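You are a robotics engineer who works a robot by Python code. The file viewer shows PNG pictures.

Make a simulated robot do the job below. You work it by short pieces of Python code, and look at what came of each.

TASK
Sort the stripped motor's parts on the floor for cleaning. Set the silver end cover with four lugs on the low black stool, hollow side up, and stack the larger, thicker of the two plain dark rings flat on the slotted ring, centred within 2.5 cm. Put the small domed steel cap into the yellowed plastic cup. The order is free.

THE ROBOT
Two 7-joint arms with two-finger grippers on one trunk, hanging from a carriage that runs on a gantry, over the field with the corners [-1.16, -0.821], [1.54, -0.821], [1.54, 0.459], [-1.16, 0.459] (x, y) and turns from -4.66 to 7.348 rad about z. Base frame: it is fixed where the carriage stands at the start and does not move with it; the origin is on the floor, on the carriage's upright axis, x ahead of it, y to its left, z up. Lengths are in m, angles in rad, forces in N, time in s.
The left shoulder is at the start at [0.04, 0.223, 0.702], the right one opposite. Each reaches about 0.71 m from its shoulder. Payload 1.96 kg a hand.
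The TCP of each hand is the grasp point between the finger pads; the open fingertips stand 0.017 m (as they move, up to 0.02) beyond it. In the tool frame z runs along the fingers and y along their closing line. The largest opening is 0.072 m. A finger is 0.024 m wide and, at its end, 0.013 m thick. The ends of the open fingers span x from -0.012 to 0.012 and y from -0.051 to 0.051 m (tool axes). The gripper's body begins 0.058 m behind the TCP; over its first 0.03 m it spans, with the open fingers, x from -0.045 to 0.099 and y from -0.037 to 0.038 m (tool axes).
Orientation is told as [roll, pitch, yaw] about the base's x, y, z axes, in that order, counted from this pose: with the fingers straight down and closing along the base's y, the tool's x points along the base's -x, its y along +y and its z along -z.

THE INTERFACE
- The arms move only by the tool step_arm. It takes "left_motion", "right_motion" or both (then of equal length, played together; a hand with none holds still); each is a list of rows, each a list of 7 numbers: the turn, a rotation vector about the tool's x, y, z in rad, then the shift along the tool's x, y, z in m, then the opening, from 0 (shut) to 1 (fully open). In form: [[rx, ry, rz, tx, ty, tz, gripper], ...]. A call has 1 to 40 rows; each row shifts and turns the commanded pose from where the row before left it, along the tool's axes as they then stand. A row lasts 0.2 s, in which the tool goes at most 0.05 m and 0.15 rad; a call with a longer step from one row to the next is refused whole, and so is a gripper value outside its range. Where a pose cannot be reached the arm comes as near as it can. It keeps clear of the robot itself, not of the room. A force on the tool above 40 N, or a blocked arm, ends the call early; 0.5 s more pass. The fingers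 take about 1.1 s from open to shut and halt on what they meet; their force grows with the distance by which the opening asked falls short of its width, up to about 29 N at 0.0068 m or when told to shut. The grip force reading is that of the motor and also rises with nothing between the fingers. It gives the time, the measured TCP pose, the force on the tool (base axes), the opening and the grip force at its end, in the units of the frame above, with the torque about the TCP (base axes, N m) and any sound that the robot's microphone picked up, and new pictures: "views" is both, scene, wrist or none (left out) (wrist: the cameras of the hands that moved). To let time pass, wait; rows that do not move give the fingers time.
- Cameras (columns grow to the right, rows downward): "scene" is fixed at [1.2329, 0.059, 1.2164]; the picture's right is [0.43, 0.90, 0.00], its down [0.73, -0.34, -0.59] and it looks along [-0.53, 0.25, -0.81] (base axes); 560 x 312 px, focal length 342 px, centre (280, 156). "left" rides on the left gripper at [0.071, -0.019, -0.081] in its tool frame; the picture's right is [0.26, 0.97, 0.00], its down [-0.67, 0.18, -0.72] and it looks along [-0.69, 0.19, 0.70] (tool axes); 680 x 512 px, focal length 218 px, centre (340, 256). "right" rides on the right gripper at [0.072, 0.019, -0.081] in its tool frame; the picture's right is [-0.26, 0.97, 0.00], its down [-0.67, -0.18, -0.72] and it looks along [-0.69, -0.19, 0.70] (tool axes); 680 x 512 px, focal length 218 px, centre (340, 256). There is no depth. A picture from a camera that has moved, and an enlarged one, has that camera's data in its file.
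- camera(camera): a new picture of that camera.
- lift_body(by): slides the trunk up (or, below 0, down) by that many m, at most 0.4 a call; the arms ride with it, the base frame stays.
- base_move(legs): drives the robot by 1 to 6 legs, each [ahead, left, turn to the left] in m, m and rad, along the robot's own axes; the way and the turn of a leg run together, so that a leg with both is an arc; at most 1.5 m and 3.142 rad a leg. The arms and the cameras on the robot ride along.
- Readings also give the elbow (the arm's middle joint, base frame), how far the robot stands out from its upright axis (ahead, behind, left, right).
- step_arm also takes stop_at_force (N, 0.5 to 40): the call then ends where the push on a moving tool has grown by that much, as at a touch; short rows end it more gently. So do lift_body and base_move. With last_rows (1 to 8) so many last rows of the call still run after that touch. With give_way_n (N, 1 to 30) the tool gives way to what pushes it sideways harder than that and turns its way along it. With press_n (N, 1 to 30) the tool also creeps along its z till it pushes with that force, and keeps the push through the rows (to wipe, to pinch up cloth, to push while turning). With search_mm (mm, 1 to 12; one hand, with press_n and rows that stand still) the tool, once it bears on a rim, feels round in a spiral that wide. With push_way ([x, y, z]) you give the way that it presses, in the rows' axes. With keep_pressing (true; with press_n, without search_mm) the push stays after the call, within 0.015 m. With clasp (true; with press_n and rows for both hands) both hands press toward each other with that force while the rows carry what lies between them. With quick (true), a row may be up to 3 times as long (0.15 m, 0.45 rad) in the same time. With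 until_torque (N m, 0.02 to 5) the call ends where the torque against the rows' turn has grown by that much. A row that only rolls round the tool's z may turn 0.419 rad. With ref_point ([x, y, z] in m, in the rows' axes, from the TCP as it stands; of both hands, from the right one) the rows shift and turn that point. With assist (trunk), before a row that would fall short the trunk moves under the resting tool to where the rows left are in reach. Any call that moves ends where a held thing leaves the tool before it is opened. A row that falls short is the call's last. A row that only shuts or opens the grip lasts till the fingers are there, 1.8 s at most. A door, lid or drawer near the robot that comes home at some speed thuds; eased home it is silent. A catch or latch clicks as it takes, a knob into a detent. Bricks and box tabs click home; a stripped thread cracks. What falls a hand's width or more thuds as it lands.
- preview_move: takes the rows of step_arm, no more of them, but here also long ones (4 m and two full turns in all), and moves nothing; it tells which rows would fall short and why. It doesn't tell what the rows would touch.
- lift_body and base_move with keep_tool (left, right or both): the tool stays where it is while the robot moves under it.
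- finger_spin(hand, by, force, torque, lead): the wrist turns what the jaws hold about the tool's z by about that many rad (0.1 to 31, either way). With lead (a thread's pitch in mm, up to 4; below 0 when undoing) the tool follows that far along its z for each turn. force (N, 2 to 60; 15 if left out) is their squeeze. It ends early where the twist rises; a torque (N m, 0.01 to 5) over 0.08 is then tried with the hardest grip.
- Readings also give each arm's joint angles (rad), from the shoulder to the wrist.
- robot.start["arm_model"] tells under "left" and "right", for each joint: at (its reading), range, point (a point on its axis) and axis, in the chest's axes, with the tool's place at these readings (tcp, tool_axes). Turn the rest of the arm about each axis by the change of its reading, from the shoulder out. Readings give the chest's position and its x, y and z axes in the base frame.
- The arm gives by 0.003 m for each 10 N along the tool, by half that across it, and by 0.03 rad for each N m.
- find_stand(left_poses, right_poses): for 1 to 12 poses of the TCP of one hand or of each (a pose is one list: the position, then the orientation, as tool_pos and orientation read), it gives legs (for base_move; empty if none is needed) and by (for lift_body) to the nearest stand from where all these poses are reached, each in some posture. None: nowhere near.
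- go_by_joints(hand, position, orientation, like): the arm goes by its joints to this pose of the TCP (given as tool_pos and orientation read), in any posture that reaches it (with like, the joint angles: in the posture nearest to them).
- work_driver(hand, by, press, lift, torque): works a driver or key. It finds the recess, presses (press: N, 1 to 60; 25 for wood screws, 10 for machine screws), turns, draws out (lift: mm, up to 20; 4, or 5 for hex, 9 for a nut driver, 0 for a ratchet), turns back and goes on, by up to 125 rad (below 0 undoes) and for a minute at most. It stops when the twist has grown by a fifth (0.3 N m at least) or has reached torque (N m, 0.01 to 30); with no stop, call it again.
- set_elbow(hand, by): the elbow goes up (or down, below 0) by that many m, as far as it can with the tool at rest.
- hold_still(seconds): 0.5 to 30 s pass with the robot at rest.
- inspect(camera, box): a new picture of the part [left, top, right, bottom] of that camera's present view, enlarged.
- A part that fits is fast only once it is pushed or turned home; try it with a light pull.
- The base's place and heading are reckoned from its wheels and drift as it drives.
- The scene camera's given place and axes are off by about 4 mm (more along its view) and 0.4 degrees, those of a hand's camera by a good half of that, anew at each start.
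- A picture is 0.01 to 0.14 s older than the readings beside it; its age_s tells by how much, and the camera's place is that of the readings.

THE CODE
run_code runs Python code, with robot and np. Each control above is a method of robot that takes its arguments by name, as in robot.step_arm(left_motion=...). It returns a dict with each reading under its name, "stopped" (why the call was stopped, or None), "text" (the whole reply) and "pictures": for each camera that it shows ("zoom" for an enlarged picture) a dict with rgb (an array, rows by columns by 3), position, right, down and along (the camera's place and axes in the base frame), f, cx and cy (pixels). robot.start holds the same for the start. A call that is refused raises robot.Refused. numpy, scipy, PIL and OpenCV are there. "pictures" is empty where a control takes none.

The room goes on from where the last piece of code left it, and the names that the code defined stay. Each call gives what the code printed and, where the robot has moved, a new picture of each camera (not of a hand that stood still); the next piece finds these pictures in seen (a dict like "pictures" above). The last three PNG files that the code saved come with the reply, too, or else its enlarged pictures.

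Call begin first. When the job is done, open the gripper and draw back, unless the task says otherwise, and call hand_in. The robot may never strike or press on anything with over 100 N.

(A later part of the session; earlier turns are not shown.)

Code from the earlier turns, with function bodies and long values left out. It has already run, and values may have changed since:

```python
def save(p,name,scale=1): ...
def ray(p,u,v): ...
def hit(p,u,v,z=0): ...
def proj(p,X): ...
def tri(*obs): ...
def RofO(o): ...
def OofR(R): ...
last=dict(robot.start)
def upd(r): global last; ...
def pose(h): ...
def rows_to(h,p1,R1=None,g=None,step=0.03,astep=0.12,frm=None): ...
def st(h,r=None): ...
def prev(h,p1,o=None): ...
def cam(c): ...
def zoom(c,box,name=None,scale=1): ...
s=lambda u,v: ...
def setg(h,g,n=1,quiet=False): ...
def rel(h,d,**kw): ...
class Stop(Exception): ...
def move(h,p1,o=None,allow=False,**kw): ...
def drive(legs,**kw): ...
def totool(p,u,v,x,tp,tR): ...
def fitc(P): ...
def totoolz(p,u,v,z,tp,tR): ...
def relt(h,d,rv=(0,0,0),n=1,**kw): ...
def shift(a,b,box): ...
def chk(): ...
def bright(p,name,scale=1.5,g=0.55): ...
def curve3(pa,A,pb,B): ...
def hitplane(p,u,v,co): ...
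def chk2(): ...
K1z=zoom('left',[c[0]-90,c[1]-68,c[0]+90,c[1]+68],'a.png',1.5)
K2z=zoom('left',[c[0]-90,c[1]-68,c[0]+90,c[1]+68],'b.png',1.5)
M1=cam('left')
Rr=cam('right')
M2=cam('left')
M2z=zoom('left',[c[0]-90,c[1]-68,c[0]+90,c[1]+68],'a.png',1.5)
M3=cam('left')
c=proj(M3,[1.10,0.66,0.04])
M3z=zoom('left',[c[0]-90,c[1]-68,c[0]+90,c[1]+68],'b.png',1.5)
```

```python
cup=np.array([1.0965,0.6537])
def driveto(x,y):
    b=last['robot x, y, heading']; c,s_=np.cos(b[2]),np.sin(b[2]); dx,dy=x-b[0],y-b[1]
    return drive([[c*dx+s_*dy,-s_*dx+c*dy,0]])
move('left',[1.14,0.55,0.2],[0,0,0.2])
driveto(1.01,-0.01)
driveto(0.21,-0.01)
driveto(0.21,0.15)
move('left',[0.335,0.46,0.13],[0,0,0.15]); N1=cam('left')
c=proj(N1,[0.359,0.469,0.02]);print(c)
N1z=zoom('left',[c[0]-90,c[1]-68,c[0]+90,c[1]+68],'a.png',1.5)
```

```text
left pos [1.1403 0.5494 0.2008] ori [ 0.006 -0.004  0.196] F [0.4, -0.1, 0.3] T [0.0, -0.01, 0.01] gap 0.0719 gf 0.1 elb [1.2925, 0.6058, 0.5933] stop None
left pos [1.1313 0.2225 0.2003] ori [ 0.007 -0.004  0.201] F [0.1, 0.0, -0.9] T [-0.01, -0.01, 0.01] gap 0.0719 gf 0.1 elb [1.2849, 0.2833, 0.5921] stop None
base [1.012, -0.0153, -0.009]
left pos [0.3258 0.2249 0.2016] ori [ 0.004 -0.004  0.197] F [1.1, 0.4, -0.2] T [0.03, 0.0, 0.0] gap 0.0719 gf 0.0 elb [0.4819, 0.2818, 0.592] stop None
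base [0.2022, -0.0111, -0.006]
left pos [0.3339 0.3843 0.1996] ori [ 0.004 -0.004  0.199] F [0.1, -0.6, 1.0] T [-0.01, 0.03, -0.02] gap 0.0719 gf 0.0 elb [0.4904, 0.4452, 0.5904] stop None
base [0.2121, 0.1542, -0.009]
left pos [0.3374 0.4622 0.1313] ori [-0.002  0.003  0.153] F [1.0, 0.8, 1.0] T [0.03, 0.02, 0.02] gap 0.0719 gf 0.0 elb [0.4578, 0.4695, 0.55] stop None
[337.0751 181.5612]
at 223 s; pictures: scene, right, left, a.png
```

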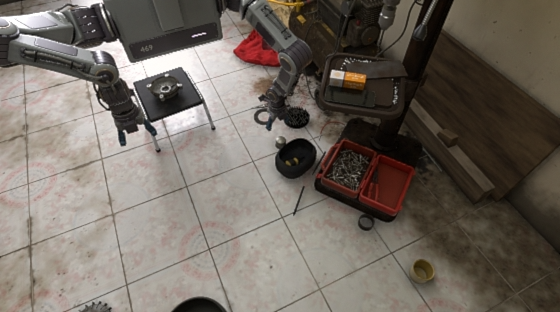

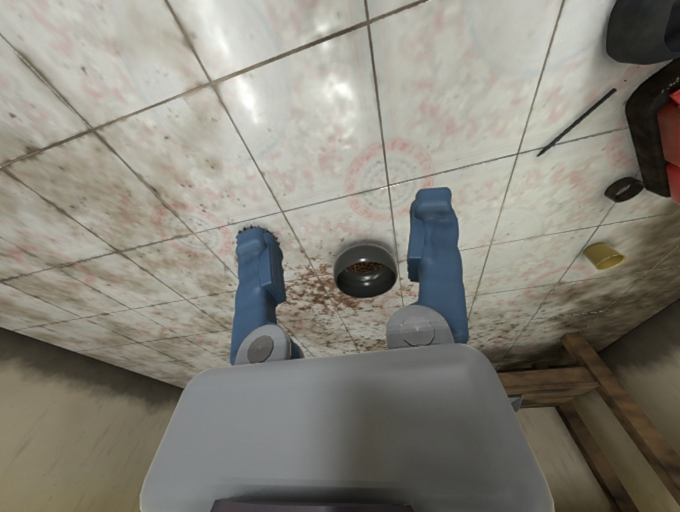

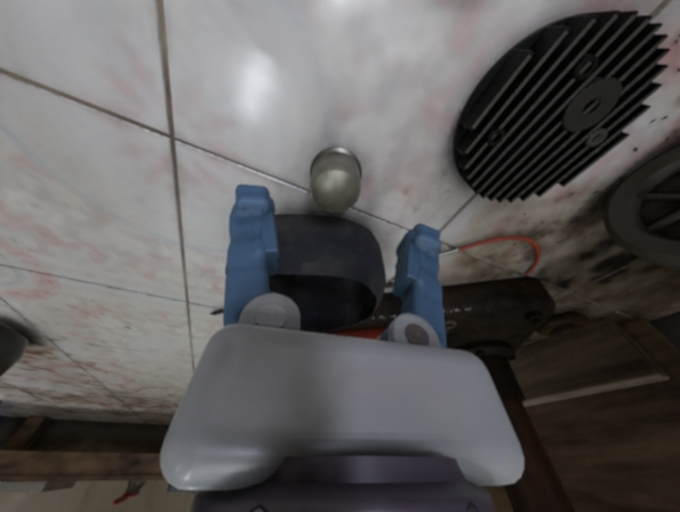

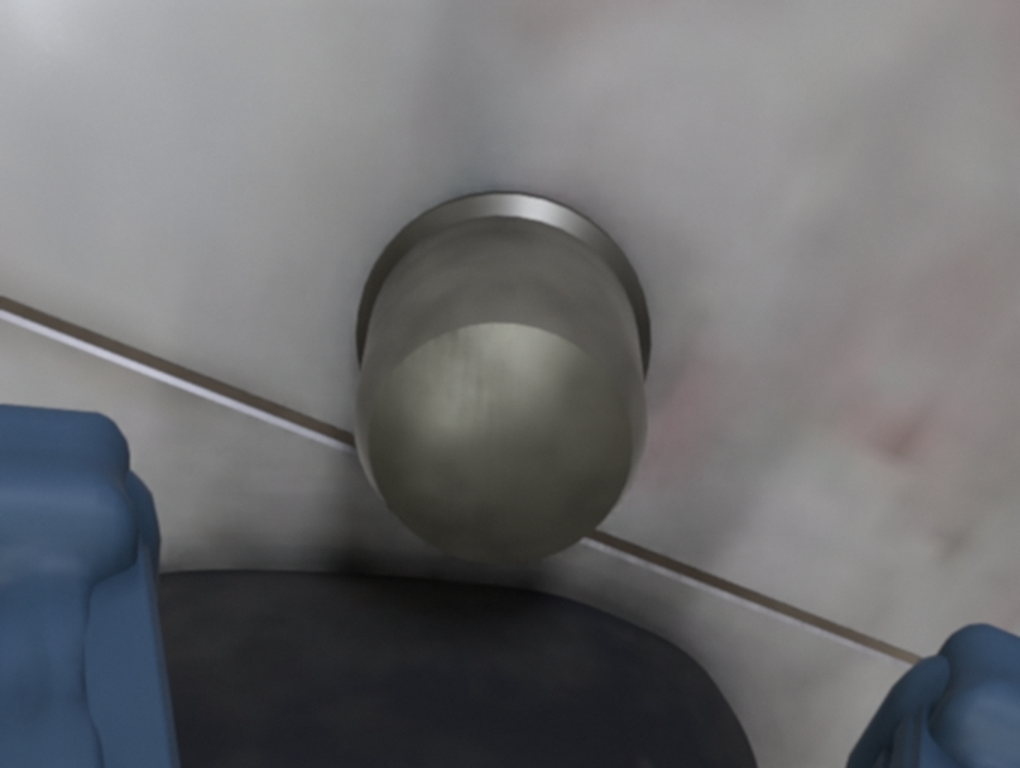

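```python
c1,r1=fitc([hit(N1z,*s(*q),0.001) for q in [(357,340),(375,268),(430,210),(505,190),(580,213),(632,268),(651,340)]])
c2,r2=fitc([hit(N1z,*s(*q),0.036) for q in [(368,440),(400,362),(500,322),(595,357),(634,440),(598,525),(502,564),(405,525)]])
print(c1,r1,c2,r2)
capc=(c1+c2)/2
move('left',[*capc,0.075],[0,0,0.3],step=0.015)
r=move('left',[*capc,0.05],[0,0,0.3],step=0.004,stop_at_force=3); assert not r['stopped']
N2z=zoom('left',[220,120,460,300],'a.png',1.5)
zt=zoom('scene',[250,115,330,185],'c.png',2)
```

```text
[0.3611 0.4685] 0.02603783294352378 [0.3622 0.4689] 0.021073293072362245
left pos [0.3598 0.4716 0.0762] ori [0.012 0.    0.296] F [1.1, 0.2, 0.6] T [-0.02, -0.01, 0.02] gap 0.0719 gf 0.0 elb [0.4333, 0.4648, 0.5135] stop None
left pos [0.3616 0.4647 0.0497] ori [-0.002 -0.003  0.297] F [0.0, 0.2, -0.2] T [0.03, -0.01, 0.0] gap 0.0719 gf 0.1 elb [0.4148, 0.4558, 0.4919] stop None
at 226 s; pictures: scene, left, a.png, c.png
```

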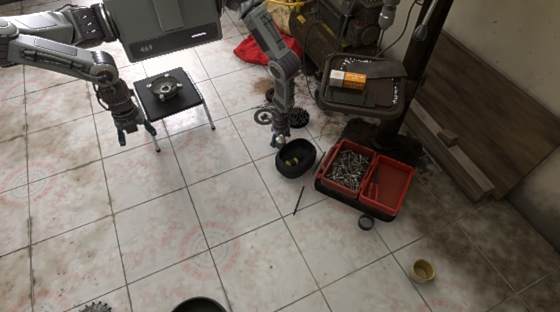

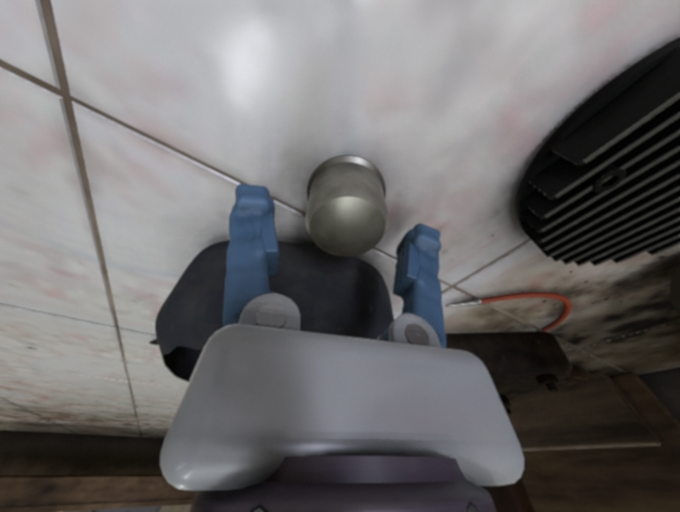

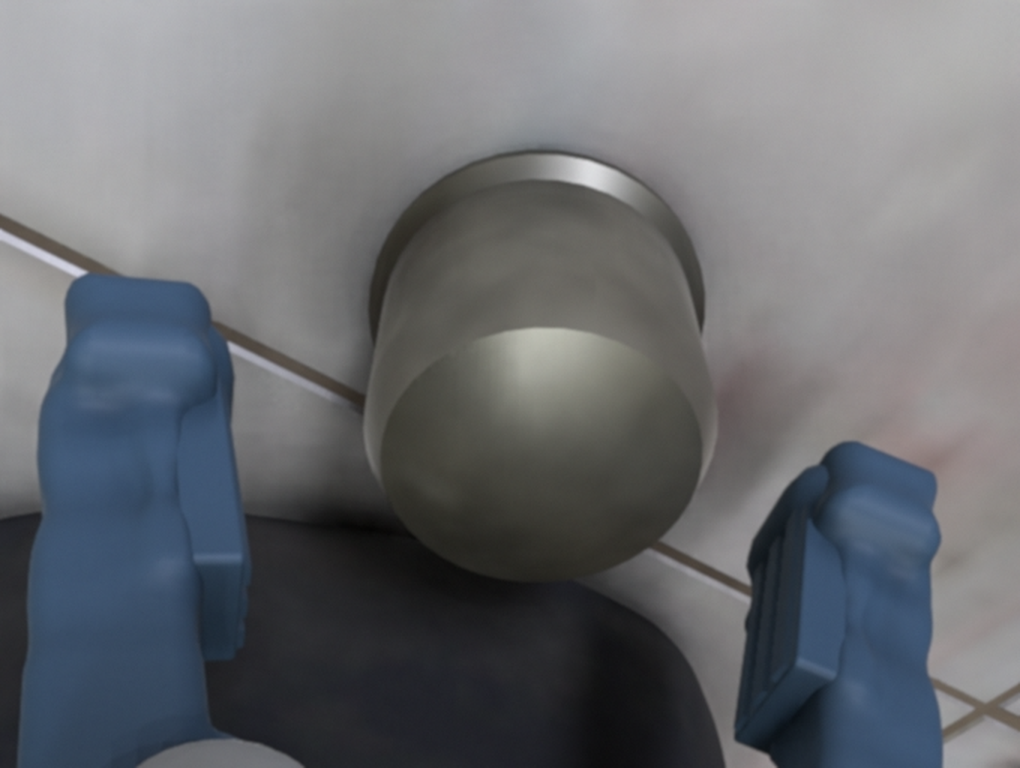

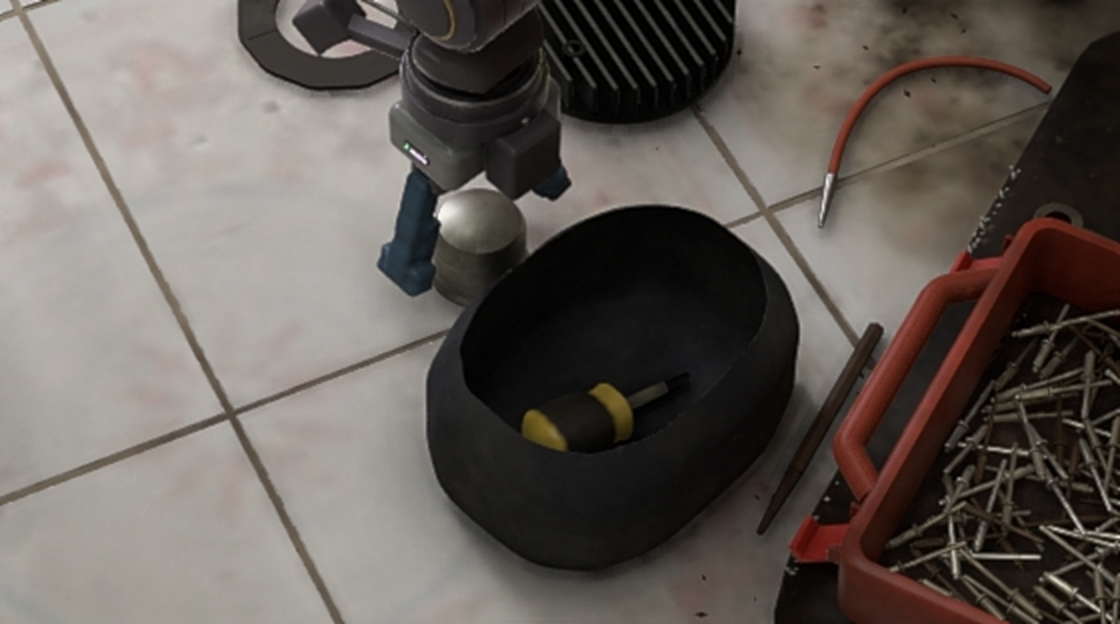

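```python
c1,r1=fitc([hit(N2z,*s(*q),0.001) for q in [(369,300),(390,232),(450,175),(545,150),(630,175),(685,232),(705,300)]])
c2,r2=fitc([hit(N2z,*s(*q),0.036) for q in [(381,450),(430,365),(545,327),(655,365),(703,455),(655,545),(535,582),(420,540)]])
tp,tR=pose('left'); capc=(c1+c2)/2
d=tR.T@(np.r_[capc,0.025]-tp); print(c1,r1,c2,r2,d)
relt('left',[d[0]+0.0005,d[1]-0.001,0.002],n=2)
r=relt('left',[0,0,d[2]-0.002],n=10,stop_at_force=3); assert not r['stopped']
setg('left',0.8,2); setg('left',0.68,2); setg('left',0.5,3)
N3z=zoom('left',[220,120,460,300],'a.png',1.5)
```

```text
[0.3613 0.4692] 0.025995481034697926 [0.3624 0.47  ] 0.020980862243875017 [-0.0016  0.0047  0.0247]
left pos [0.3632 0.4704 0.0475] ori [-0.003 -0.003  0.297] F [-0.1, 0.6, 0.7] T [0.0, 0.02, -0.02] gap 0.0719 gf 0.0 elb [0.4109, 0.4575, 0.4896] stop None
left pos [0.3625 0.4691 0.0252] ori [-0.003 -0.003  0.297] F [0.0, -0.1, -0.9] T [0.0, 0.01, -0.01] gap 0.0719 gf 0.1 elb [0.3888, 0.4505, 0.4703] stop None
left pos [0.363  0.4688 0.0251] ori [-0.006 -0.004  0.295] F [0.4, -0.1, 0.3] T [0.01, -0.03, -0.01] gap 0.0582 gf 0.1 elb [0.3891, 0.4522, 0.4725] stop None
left pos [0.363  0.4689 0.0251] ori [-0.006 -0.004  0.295] F [0.5, 0.4, 0.9] T [0.0, 0.02, -0.04] gap 0.049 gf 0.0 elb [0.3891, 0.4522, 0.4725] stop None
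left pos [0.3629 0.4689 0.0251] ori [-0.006 -0.005  0.296] F [-0.2, 0.3, -0.8] T [-0.05, -0.01, -0.02] gap 0.0484 gf 28.9 elb [0.3843, 0.4503, 0.467] stop None
at 232 s; pictures: scene, left, a.png
```

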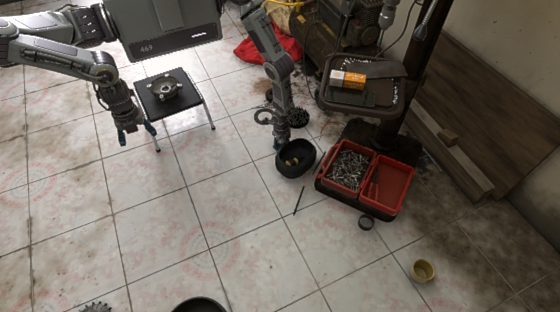

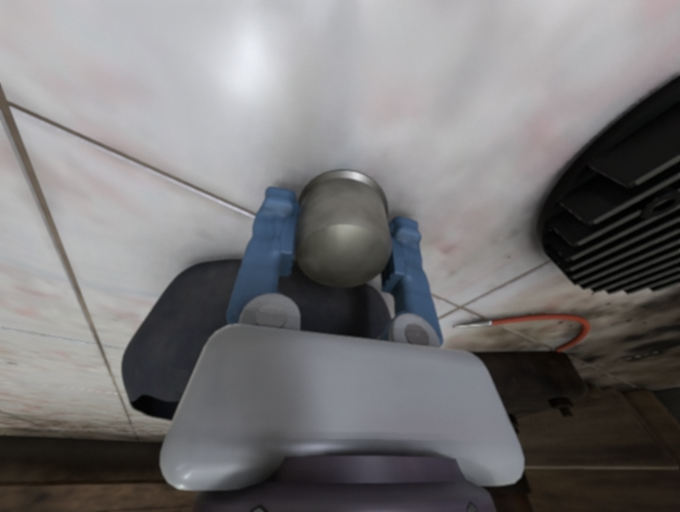

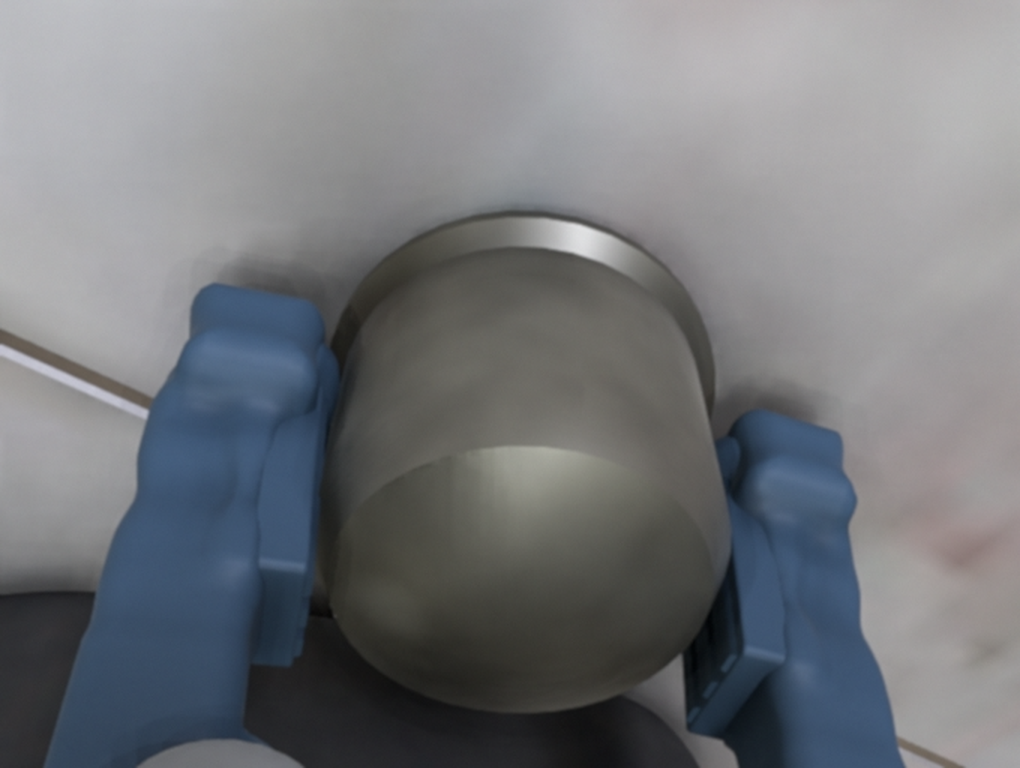

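```python
def chk3():
    z=zoom('left',[220,120,460,300],'b.png',1.5); print('slip',shift(N3z,z,(260,280,440,340)),shift(N3z,z,(260,135,440,190)),last['left_finger_gap']); return z
relt('left',[0.002,0,-0.01],n=4); chk3()
r=upd(robot.hold_still(seconds=5)); st('left',r); chk3()
for k in range(2):
    relt('left',[0,0,-0.02],n=1); relt('left',[0,0,0.02],n=1)
    relt('left',[0.02,0,0],n=1); relt('left',[-0.02,0,0],n=1)
    chk3()
```

```text
left pos [0.359  0.469  0.0336] ori [-0.007 -0.005  0.296] F [-0.4, -0.9, -0.7] T [0.0, 0.05, -0.02] gap 0.0484 gf 29.1 elb [0.3997, 0.4542, 0.4788] stop None
slip (0, 0, 1.0) (0, 0, 0.97) 0.0484
left pos [0.359  0.469  0.0336] ori [-0.007 -0.003  0.296] F [0.4, -0.6, -0.4] T [0.02, 0.01, 0.0] gap 0.0484 gf 29.3 elb [0.3997, 0.4542, 0.4788] stop None
slip (0, 0, 1.0) (0, 0, 0.97) 0.0484
left pos [0.3597 0.4696 0.0539] ori [-0.007 -0.003  0.296] F [0.3, 0.5, 0.2] T [0.01, 0.03, 0.0] gap 0.0484 gf 29.0 elb [0.4162, 0.4623, 0.495] stop None
left pos [0.3591 0.4665 0.034 ] ori [-0.007 -0.005  0.296] F [-0.3, -0.2, -0.7] T [-0.02, -0.02, 0.05] gap 0.0484 gf 29.1 elb [0.3971, 0.4514, 0.4784] stop None
left pos [0.3416 0.4617 0.0329] ori [-0.007 -0.005  0.296] F [0.1, 0.5, -0.4] T [0.02, -0.01, 0.0] gap 0.0484 gf 28.5 elb [0.3953, 0.4537, 0.4742] stop None
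left pos [0.3589 0.4679 0.0345] ori [-0.007 -0.003  0.296] F [-0.7, -0.2, -1.7] T [0.01, -0.02, 0.01] gap 0.0484 gf 28.9 elb [0.4008, 0.4527, 0.4798] stop None
slip (0, 0, 1.0) (0, 0, 0.97) 0.0484
left pos [0.3573 0.4675 0.0523] ori [-0.007 -0.005  0.296] F [-1.0, -1.2, -0.6] T [0.0, -0.03, 0.0] gap 0.0484 gf 28.5 elb [0.4133, 0.4621, 0.495] stop None
left pos [0.3595 0.4688 0.0334] ori [-0.007 -0.003  0.296] F [-0.3, -0.3, -0.4] T [-0.01, 0.03, 0.02] gap 0.0484 gf 28.6 elb [0.3946, 0.4515, 0.4758] stop None
left pos [0.3404 0.4622 0.0338] ori [-0.007 -0.005  0.296] F [0.7, -0.6, -0.7] T [-0.01, 0.01, 0.01] gap 0.0484 gf 29.3 elb [0.3951, 0.4533, 0.4752] stop None
left pos [0.3594 0.4696 0.0338] ori [-0.007 -0.003  0.296] F [-0.1, 0.0, -0.6] T [0.01, -0.01, -0.01] gap 0.0484 gf 29.2 elb [0.3998, 0.4526, 0.4774] stop None
slip (0, 0, 1.0) (-1, -1, 0.97) 0.0484
at 245 s; pictures: scene, left, b.png
```

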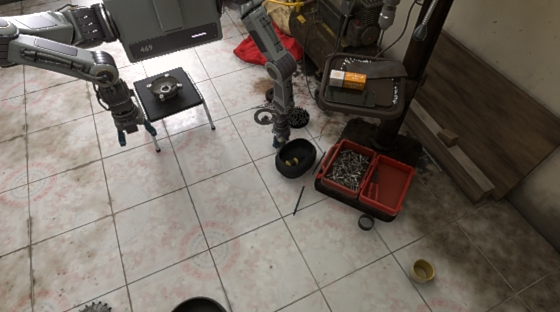

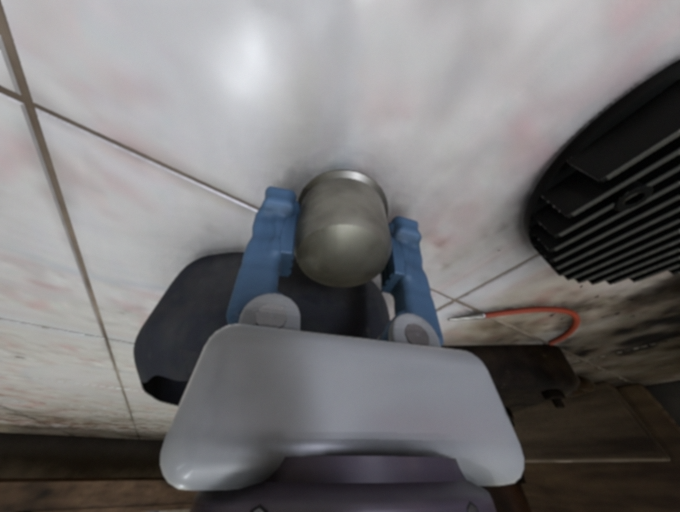

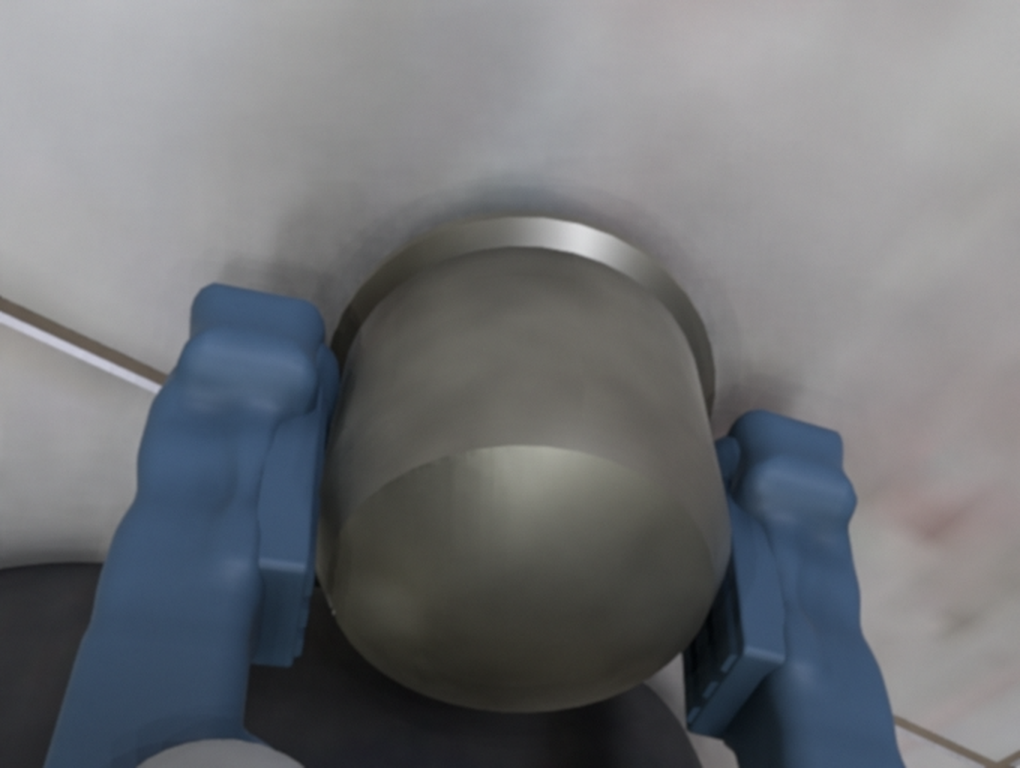

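```python
move('left',[0.345,0.45,0.08],[0,0,0.2],step=0.012)
move('left',[0.335,0.40,0.135],[0,0,0.0],step=0.012); chk3()
driveto(0.21,-0.01); chk3()
driveto(1.01,-0.01); chk3()
driveto(1.01,0.32); chk3()
move('left',[1.085,0.60,0.135],[0,0,0.0],step=0.012)
P1=cam('left'); P1z=zoom('left',[240,100,520,310],'a.png',1.5)
```

```text
left pos [0.3445 0.4482 0.0811] ori [ 0.002 -0.003  0.209] F [0.2, -0.7, -0.3] T [0.03, 0.01, 0.0] gap 0.0484 gf 29.3 elb [0.4355, 0.4519, 0.5105] stop None
left pos [0.3359 0.4019 0.1338] ori [-0.003 -0.003 -0.004] F [-0.4, 0.3, -0.3] T [-0.04, -0.01, 0.0] gap 0.0484 gf 28.5 elb [0.4718, 0.4284, 0.5439] stop None
slip (25, 19, 0.81) (-2, 0, 0.75) 0.0484
left pos [0.3348 0.2403 0.1341] ori [-0.001 -0.003 -0.004] F [-0.3, 0.0, -0.7] T [-0.04, 0.0, 0.02] gap 0.0484 gf 28.7 elb [0.47, 0.2663, 0.5449] stop None
base [0.2111, -0.0124, -0.005]
slip (2, -1, 0.98) (-2, 0, 0.83) 0.0484
left pos [1.1252 0.2424 0.1337] ori [-0.003 -0.003 -0.002] F [0.5, -0.2, -0.3] T [0.01, 0.0, -0.01] gap 0.0484 gf 29.3 elb [1.2609, 0.2637, 0.5426] stop None
base [1.0051, -0.0125, -0.004]
slip (3, -21, 0.89) (-1, 0, 0.81) 0.0484
left pos [1.1298 0.5714 0.133 ] ori [-0.002 -0.004  0.003] F [0.3, 0.2, -1.1] T [0.01, 0.0, 0.0] gap 0.0484 gf 29.1 elb [1.2653, 0.5994, 0.5464] stop None
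base [1.0083, 0.3214, -0.002]
slip (25, 23, 0.68) (-3, 0, 0.62) 0.0484
left pos [1.0847 0.6008 0.1359] ori [-0.002 -0.004  0.003] F [-0.4, 0.2, -1.0] T [0.0, -0.03, 0.01] gap 0.0484 gf 28.7 elb [1.2454, 0.6131, 0.528] stop None
at 259 s; pictures: scene, right, left, b.png, a.png
```

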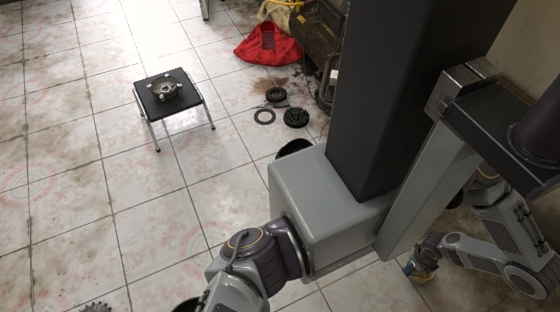

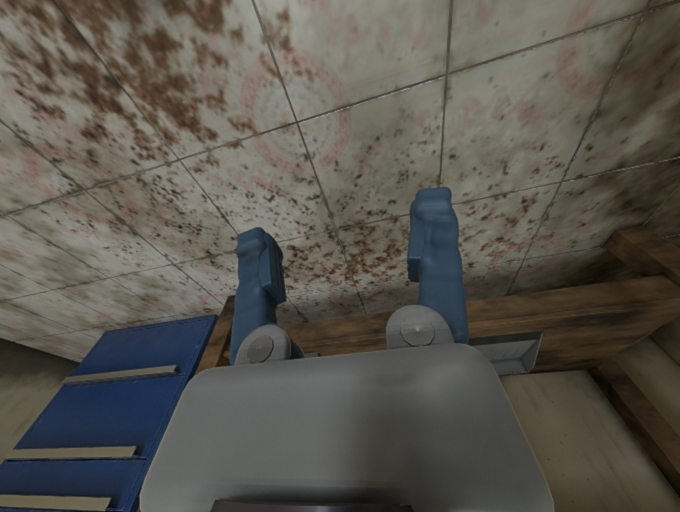

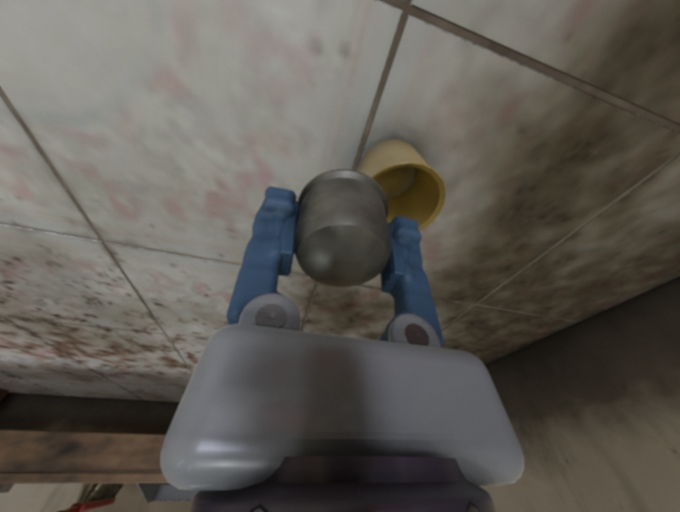

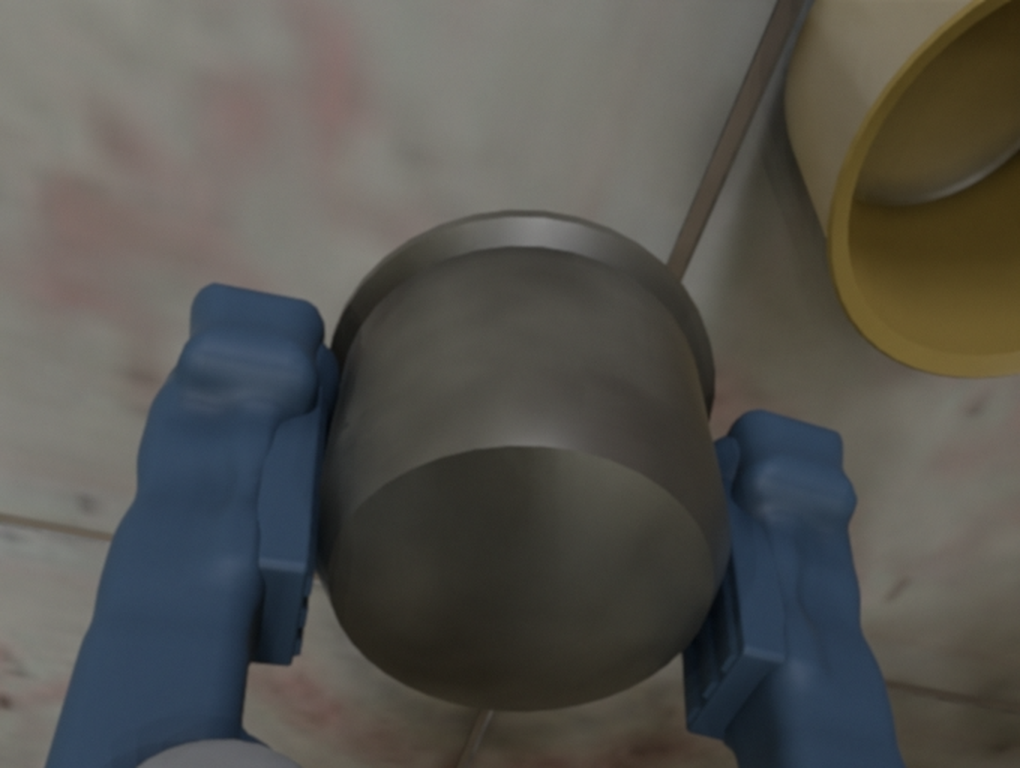

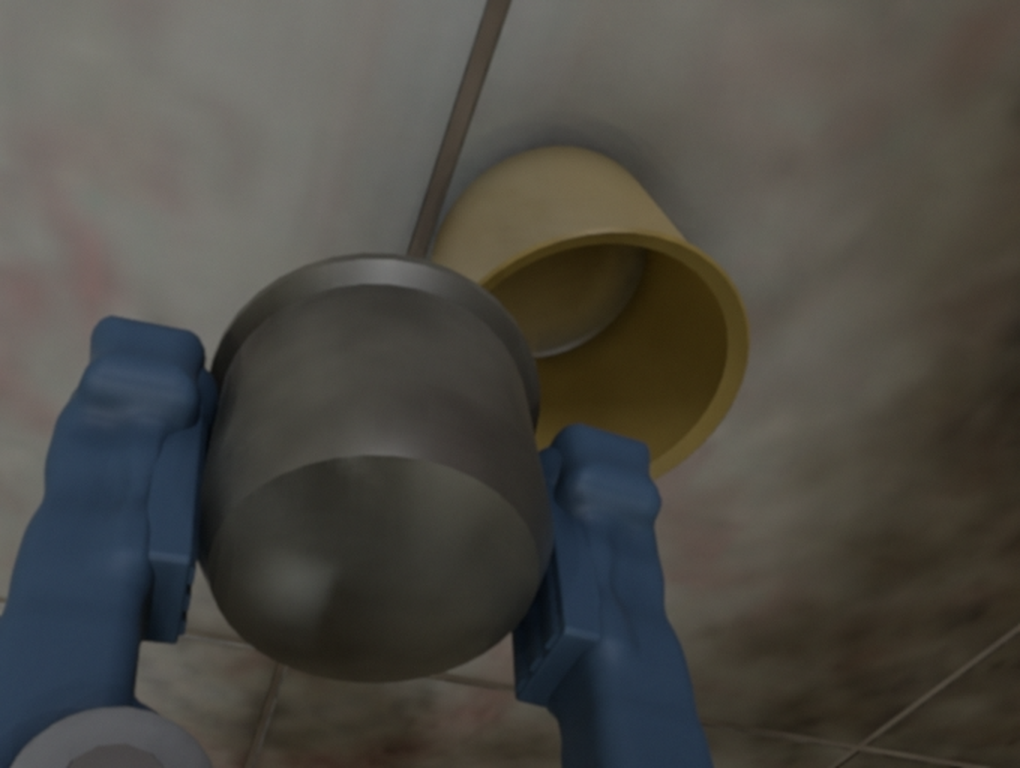

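```python
cupc,cr=fitc([hit(P1z,*s(*q),0.066) for q in [(480,283),(540,245),(610,232),(680,241),(730,280),(749,340),(730,410),(690,455),(655,478)]]); print(cupc,cr)
tp,tR=pose('left')
fl=np.array([totoolz(P1z,*s(*q),0.0235,tp,tR) for q in [(213,365),(245,305),(300,268),(370,254),(450,270),(510,315),(540,390)]]); capo,rr=fitc(fl); print(capo,rr)
tg=cupc-(tR@np.r_[capo,0])[:2]
move('left',[*tg,0.125],[0,0,0],step=0.01)
move('left',[*tg,0.102],[0,0,0],step=0.005)
P2z=zoom('left',[230,120,470,300],'a.png',1.5)
zt=zoom('scene',[385,235,455,300],'c.png',2)
```

```text
[1.0954 0.6527] 0.03458824779711863
[0.0009 0.0005] 0.02586801146881532
left pos [1.0978 0.6514 0.1259] ori [-0.001  0.004 -0.005] F [-0.1, -0.7, -1.3] T [-0.01, -0.01, 0.0] gap 0.0484 gf 28.8 elb [1.2395, 0.6347, 0.5312] stop None
left pos [1.0969 0.6515 0.1003] ori [-0.001  0.002  0.   ] F [-1.0, 0.4, -0.8] T [0.0, 0.02, -0.01] gap 0.0484 gf 29.1 elb [1.2298, 0.6335, 0.512] stop None
at 262 s; pictures: scene, left, a.png, c.png
```

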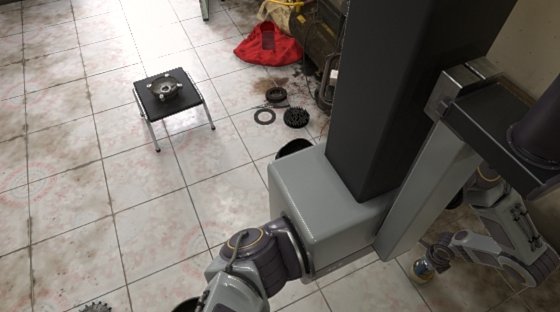

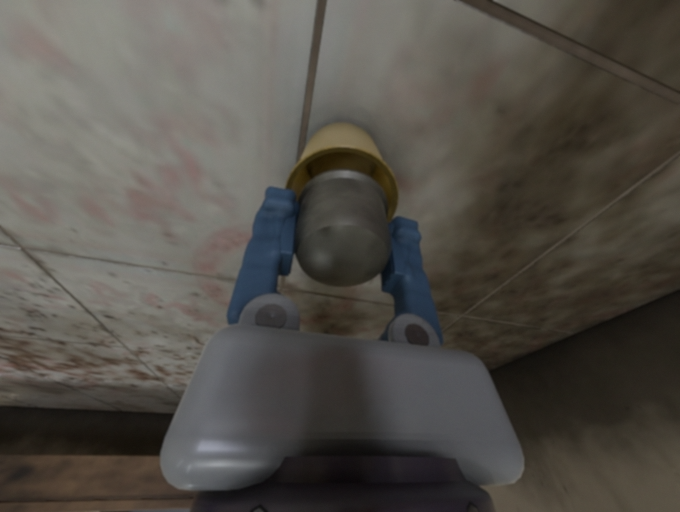

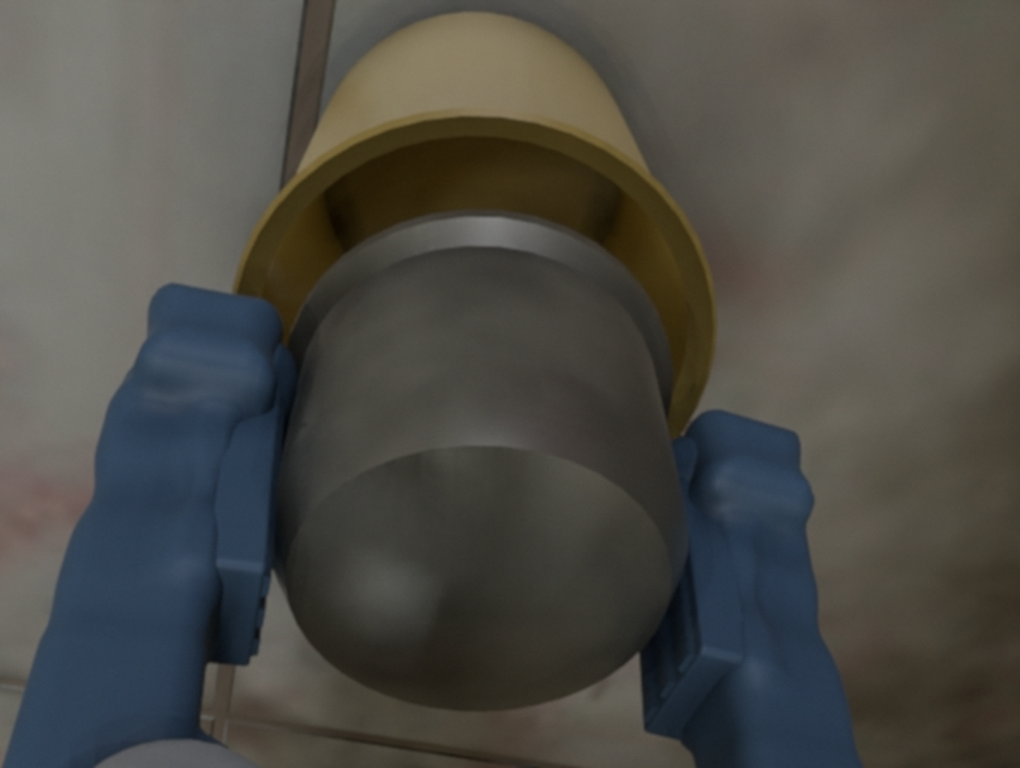

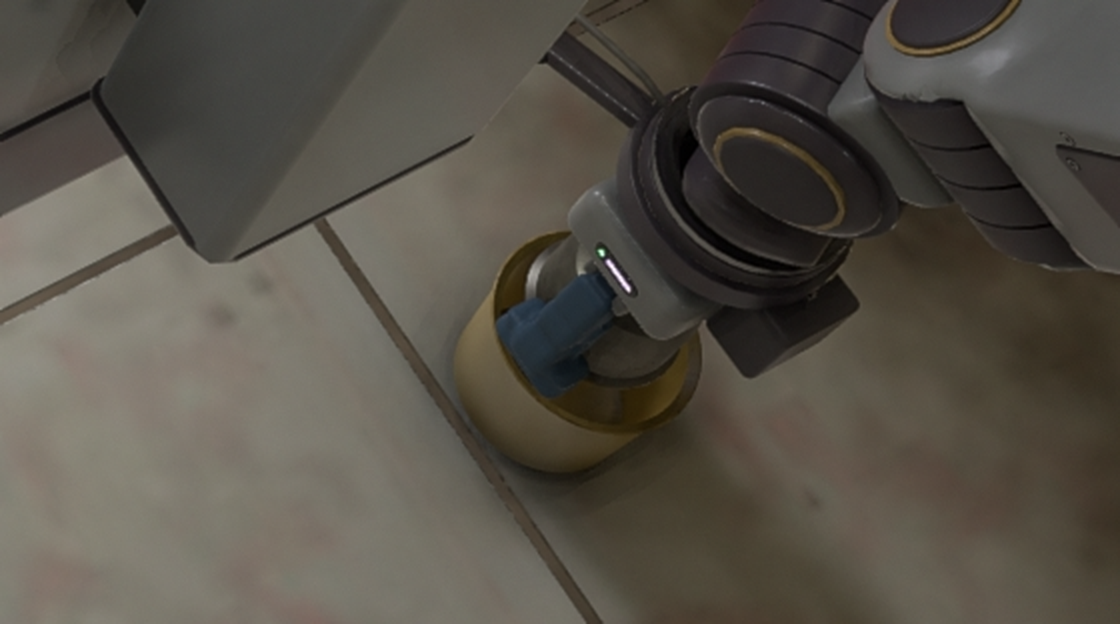

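```python
tp,tR=pose('left')
pts=[(234,290),(262,218),(330,155),(400,120),(480,110),(570,125),(650,175),(700,245),(717,320),(705,390)]
for z in (0.064,0.066,0.068):
    c,rr=fitc([hit(P2z,*s(*q),z) for q in pts]); print(z,c,rr,tR.T@(np.r_[c,z]-tp))
c,rr=fitc([hit(P2z,*s(*q),0.066) for q in pts]); d=tR.T@(np.r_[c,0.066]-tp)
relt('left',[d[0]-capo[0],d[1]-capo[1],0.002],n=2)
r=relt('left',[0,0,last['left_tool_pos'][2]-0.0875],n=8,stop_at_force=2.5)
P3z=zoom('left',[230,120,470,300],'a.png',1.5)
zt=zoom('scene',[385,235,455,300],'c.png',2)
```

```text
0.064 [1.0961 0.6533] 0.03526658626355898 [0.0007 0.0018 0.0363]
0.066 [1.0949 0.6529] 0.03467136961775411 [0.002  0.0014 0.0343]
0.068 [1.0937 0.6526] 0.03407615297197119 [0.0032 0.0011 0.0323]
left pos [1.0939 0.6535 0.0993] ori [-0.001  0.004  0.002] F [-0.4, 0.7, -0.7] T [-0.03, 0.01, 0.01] gap 0.0484 gf 28.6 elb [1.2284, 0.6315, 0.5074] stop None
left pos [1.0949 0.6536 0.0867] ori [-0.001  0.002  0.   ] F [-0.6, 0.2, -1.2] T [0.01, 0.02, 0.03] gap 0.0484 gf 28.8 elb [1.2198, 0.6308, 0.5037] stop None
at 265 s; pictures: scene, left, a.png, c.png
```

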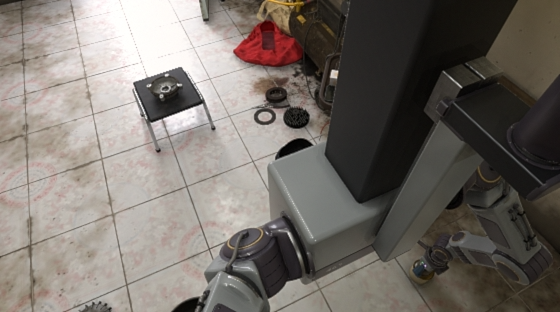

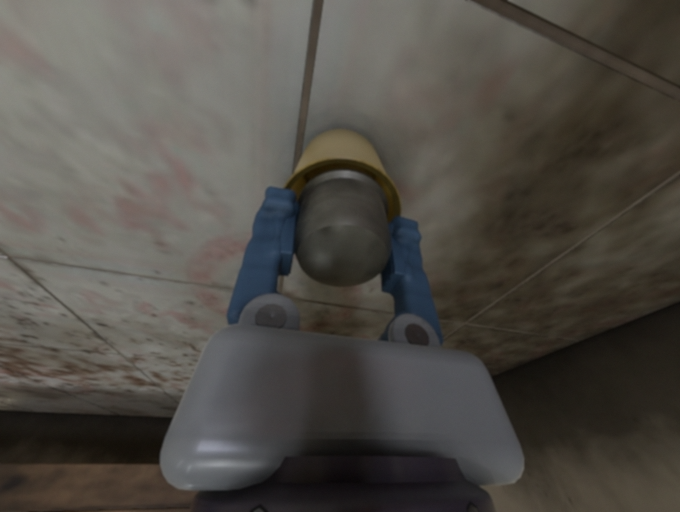

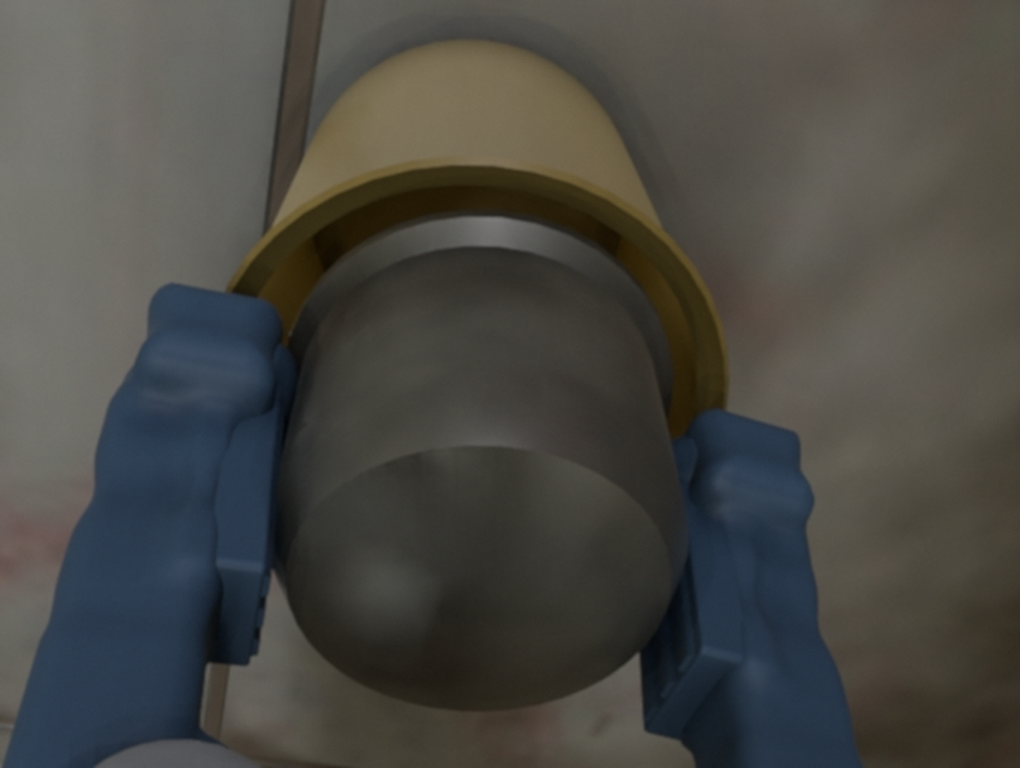

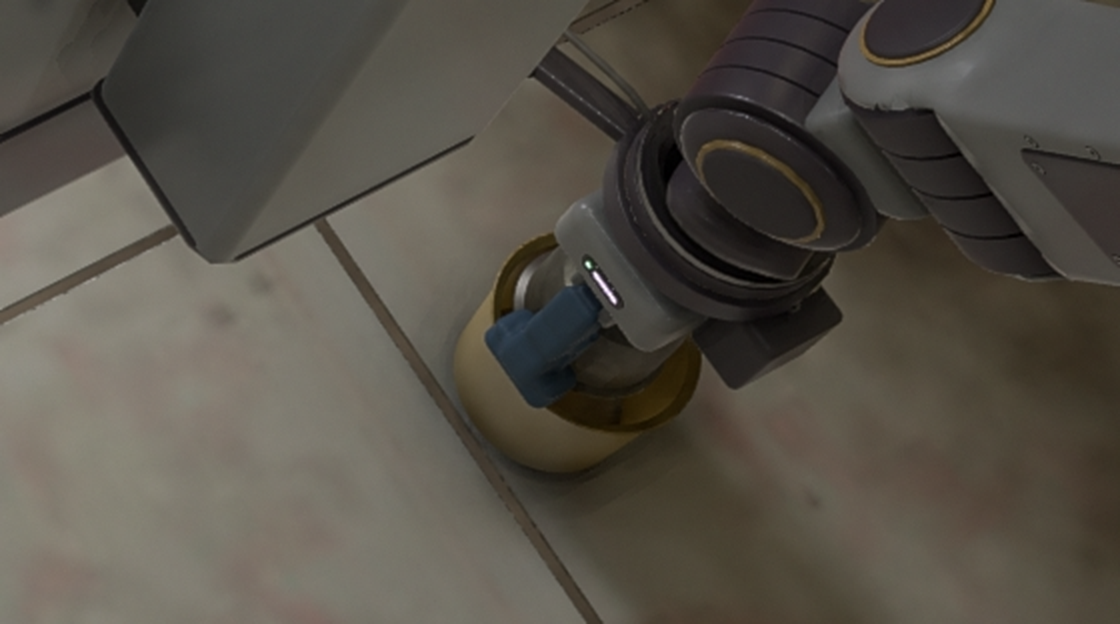

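```python
relt('left',[-0.0008,0,0])
setg('left',0.66,2)
r=setg('left',0.74,3); print(r['text'])
r=relt('left',[0,0,-0.03],n=6)
move('left',[1.11,0.655,0.15],[0,0,0],g=1.0,step=0.015)
P4z=zoom('left',[240,60,460,225],'a.png',1.5)
zt=zoom('scene',[385,235,455,300],'c.png',2)
```

```text
left pos [1.0957 0.6534 0.0858] ori [-0.001  0.004  0.   ] F [0.1, 0.4, -0.2] T [-0.03, 0.04, -0.02] gap 0.0484 gf 28.8 elb [1.2197, 0.6292, 0.5036] stop None
left pos [1.0956 0.6535 0.0856] ori [-0.001  0.004  0.002] F [0.6, -0.3, 0.0] T [-0.02, 0.0, 0.01] gap 0.0476 gf 1.0 elb [1.2197, 0.6292, 0.5036] stop None
left pos [1.0955 0.6535 0.0856] ori [-0.001  0.004  0.   ] F [-0.7, -0.2, 1.0] T [-0.01, -0.01, -0.03] gap 0.0538 gf 0.1 elb [1.2197, 0.6292, 0.5036] stop None
t: 267.4
left_tool_pos: [1.0955, 0.6535, 0.0856]
left_orientation: [-0.001, 0.004, 0.0]
left_contact_force: [-0.7, -0.2, 1.0]
left_mean force: [0.04, 0.0, -0.19]
left_torque: [-0.01, -0.01, -0.03]
left_finger_gap: 0.0538
left_finger_force: 0.1
left_joint angles: [0.867, 0.33, -0.089, 1.421, -0.323, 0.513, -0.36]
left_elbow: [1.2197, 0.6292, 0.5036]
right_tool_pos: [1.258, 0.1218, 0.4444]
right_orientation: [0.0, 0.0, -0.001]
right_contact_force: [-0.3, 0.2, 0.3]
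right_mean force: [-0.09, -0.08, -0.14]
right_torque: [0.0, -0.01, 0.01]
right_finger_gap: 0.0719
right_finger_force: 0.0
right_joint angles: [2.248, 0.674, 0.766, 2.494, 0.969, -0.063, 0.054]
right_elbow: [1.232, -0.0479, 0.7988]
left joints allow a turn about the tool's z of: [2.443, -5.061]
trunk travel left (down, up): [-0.004, 0.836]
robot x, y, heading: [1.0083, 0.3215, -0.002]
stands out: [0.296, 0.094, 0.393, 0.442]
chest position: [1.0076, 0.321, 0.6812]
chest axes: [[1.0, -0.0013, 0.0], [0.0013, 1.0, 0.0], [0.0, 0.0, 1.0]]
stops so far: 1
left pos [1.0947 0.6535 0.1171] ori [-0.001  0.002  0.   ] F [-0.7, 0.0, 0.9] T [0.02, 0.01, 0.01] gap 0.0538 gf 0.1 elb [1.234, 0.6334, 0.5232] stop None
left pos [1.1107 0.6543 0.1504] ori [-0.001  0.002  0.002] F [-0.2, -0.3, -0.5] T [-0.02, -0.02, -0.04] gap 0.0719 gf 0.1 elb [1.2525, 0.6365, 0.5522] stop None
at 270 s; pictures: scene, left, a.png, c.png
```

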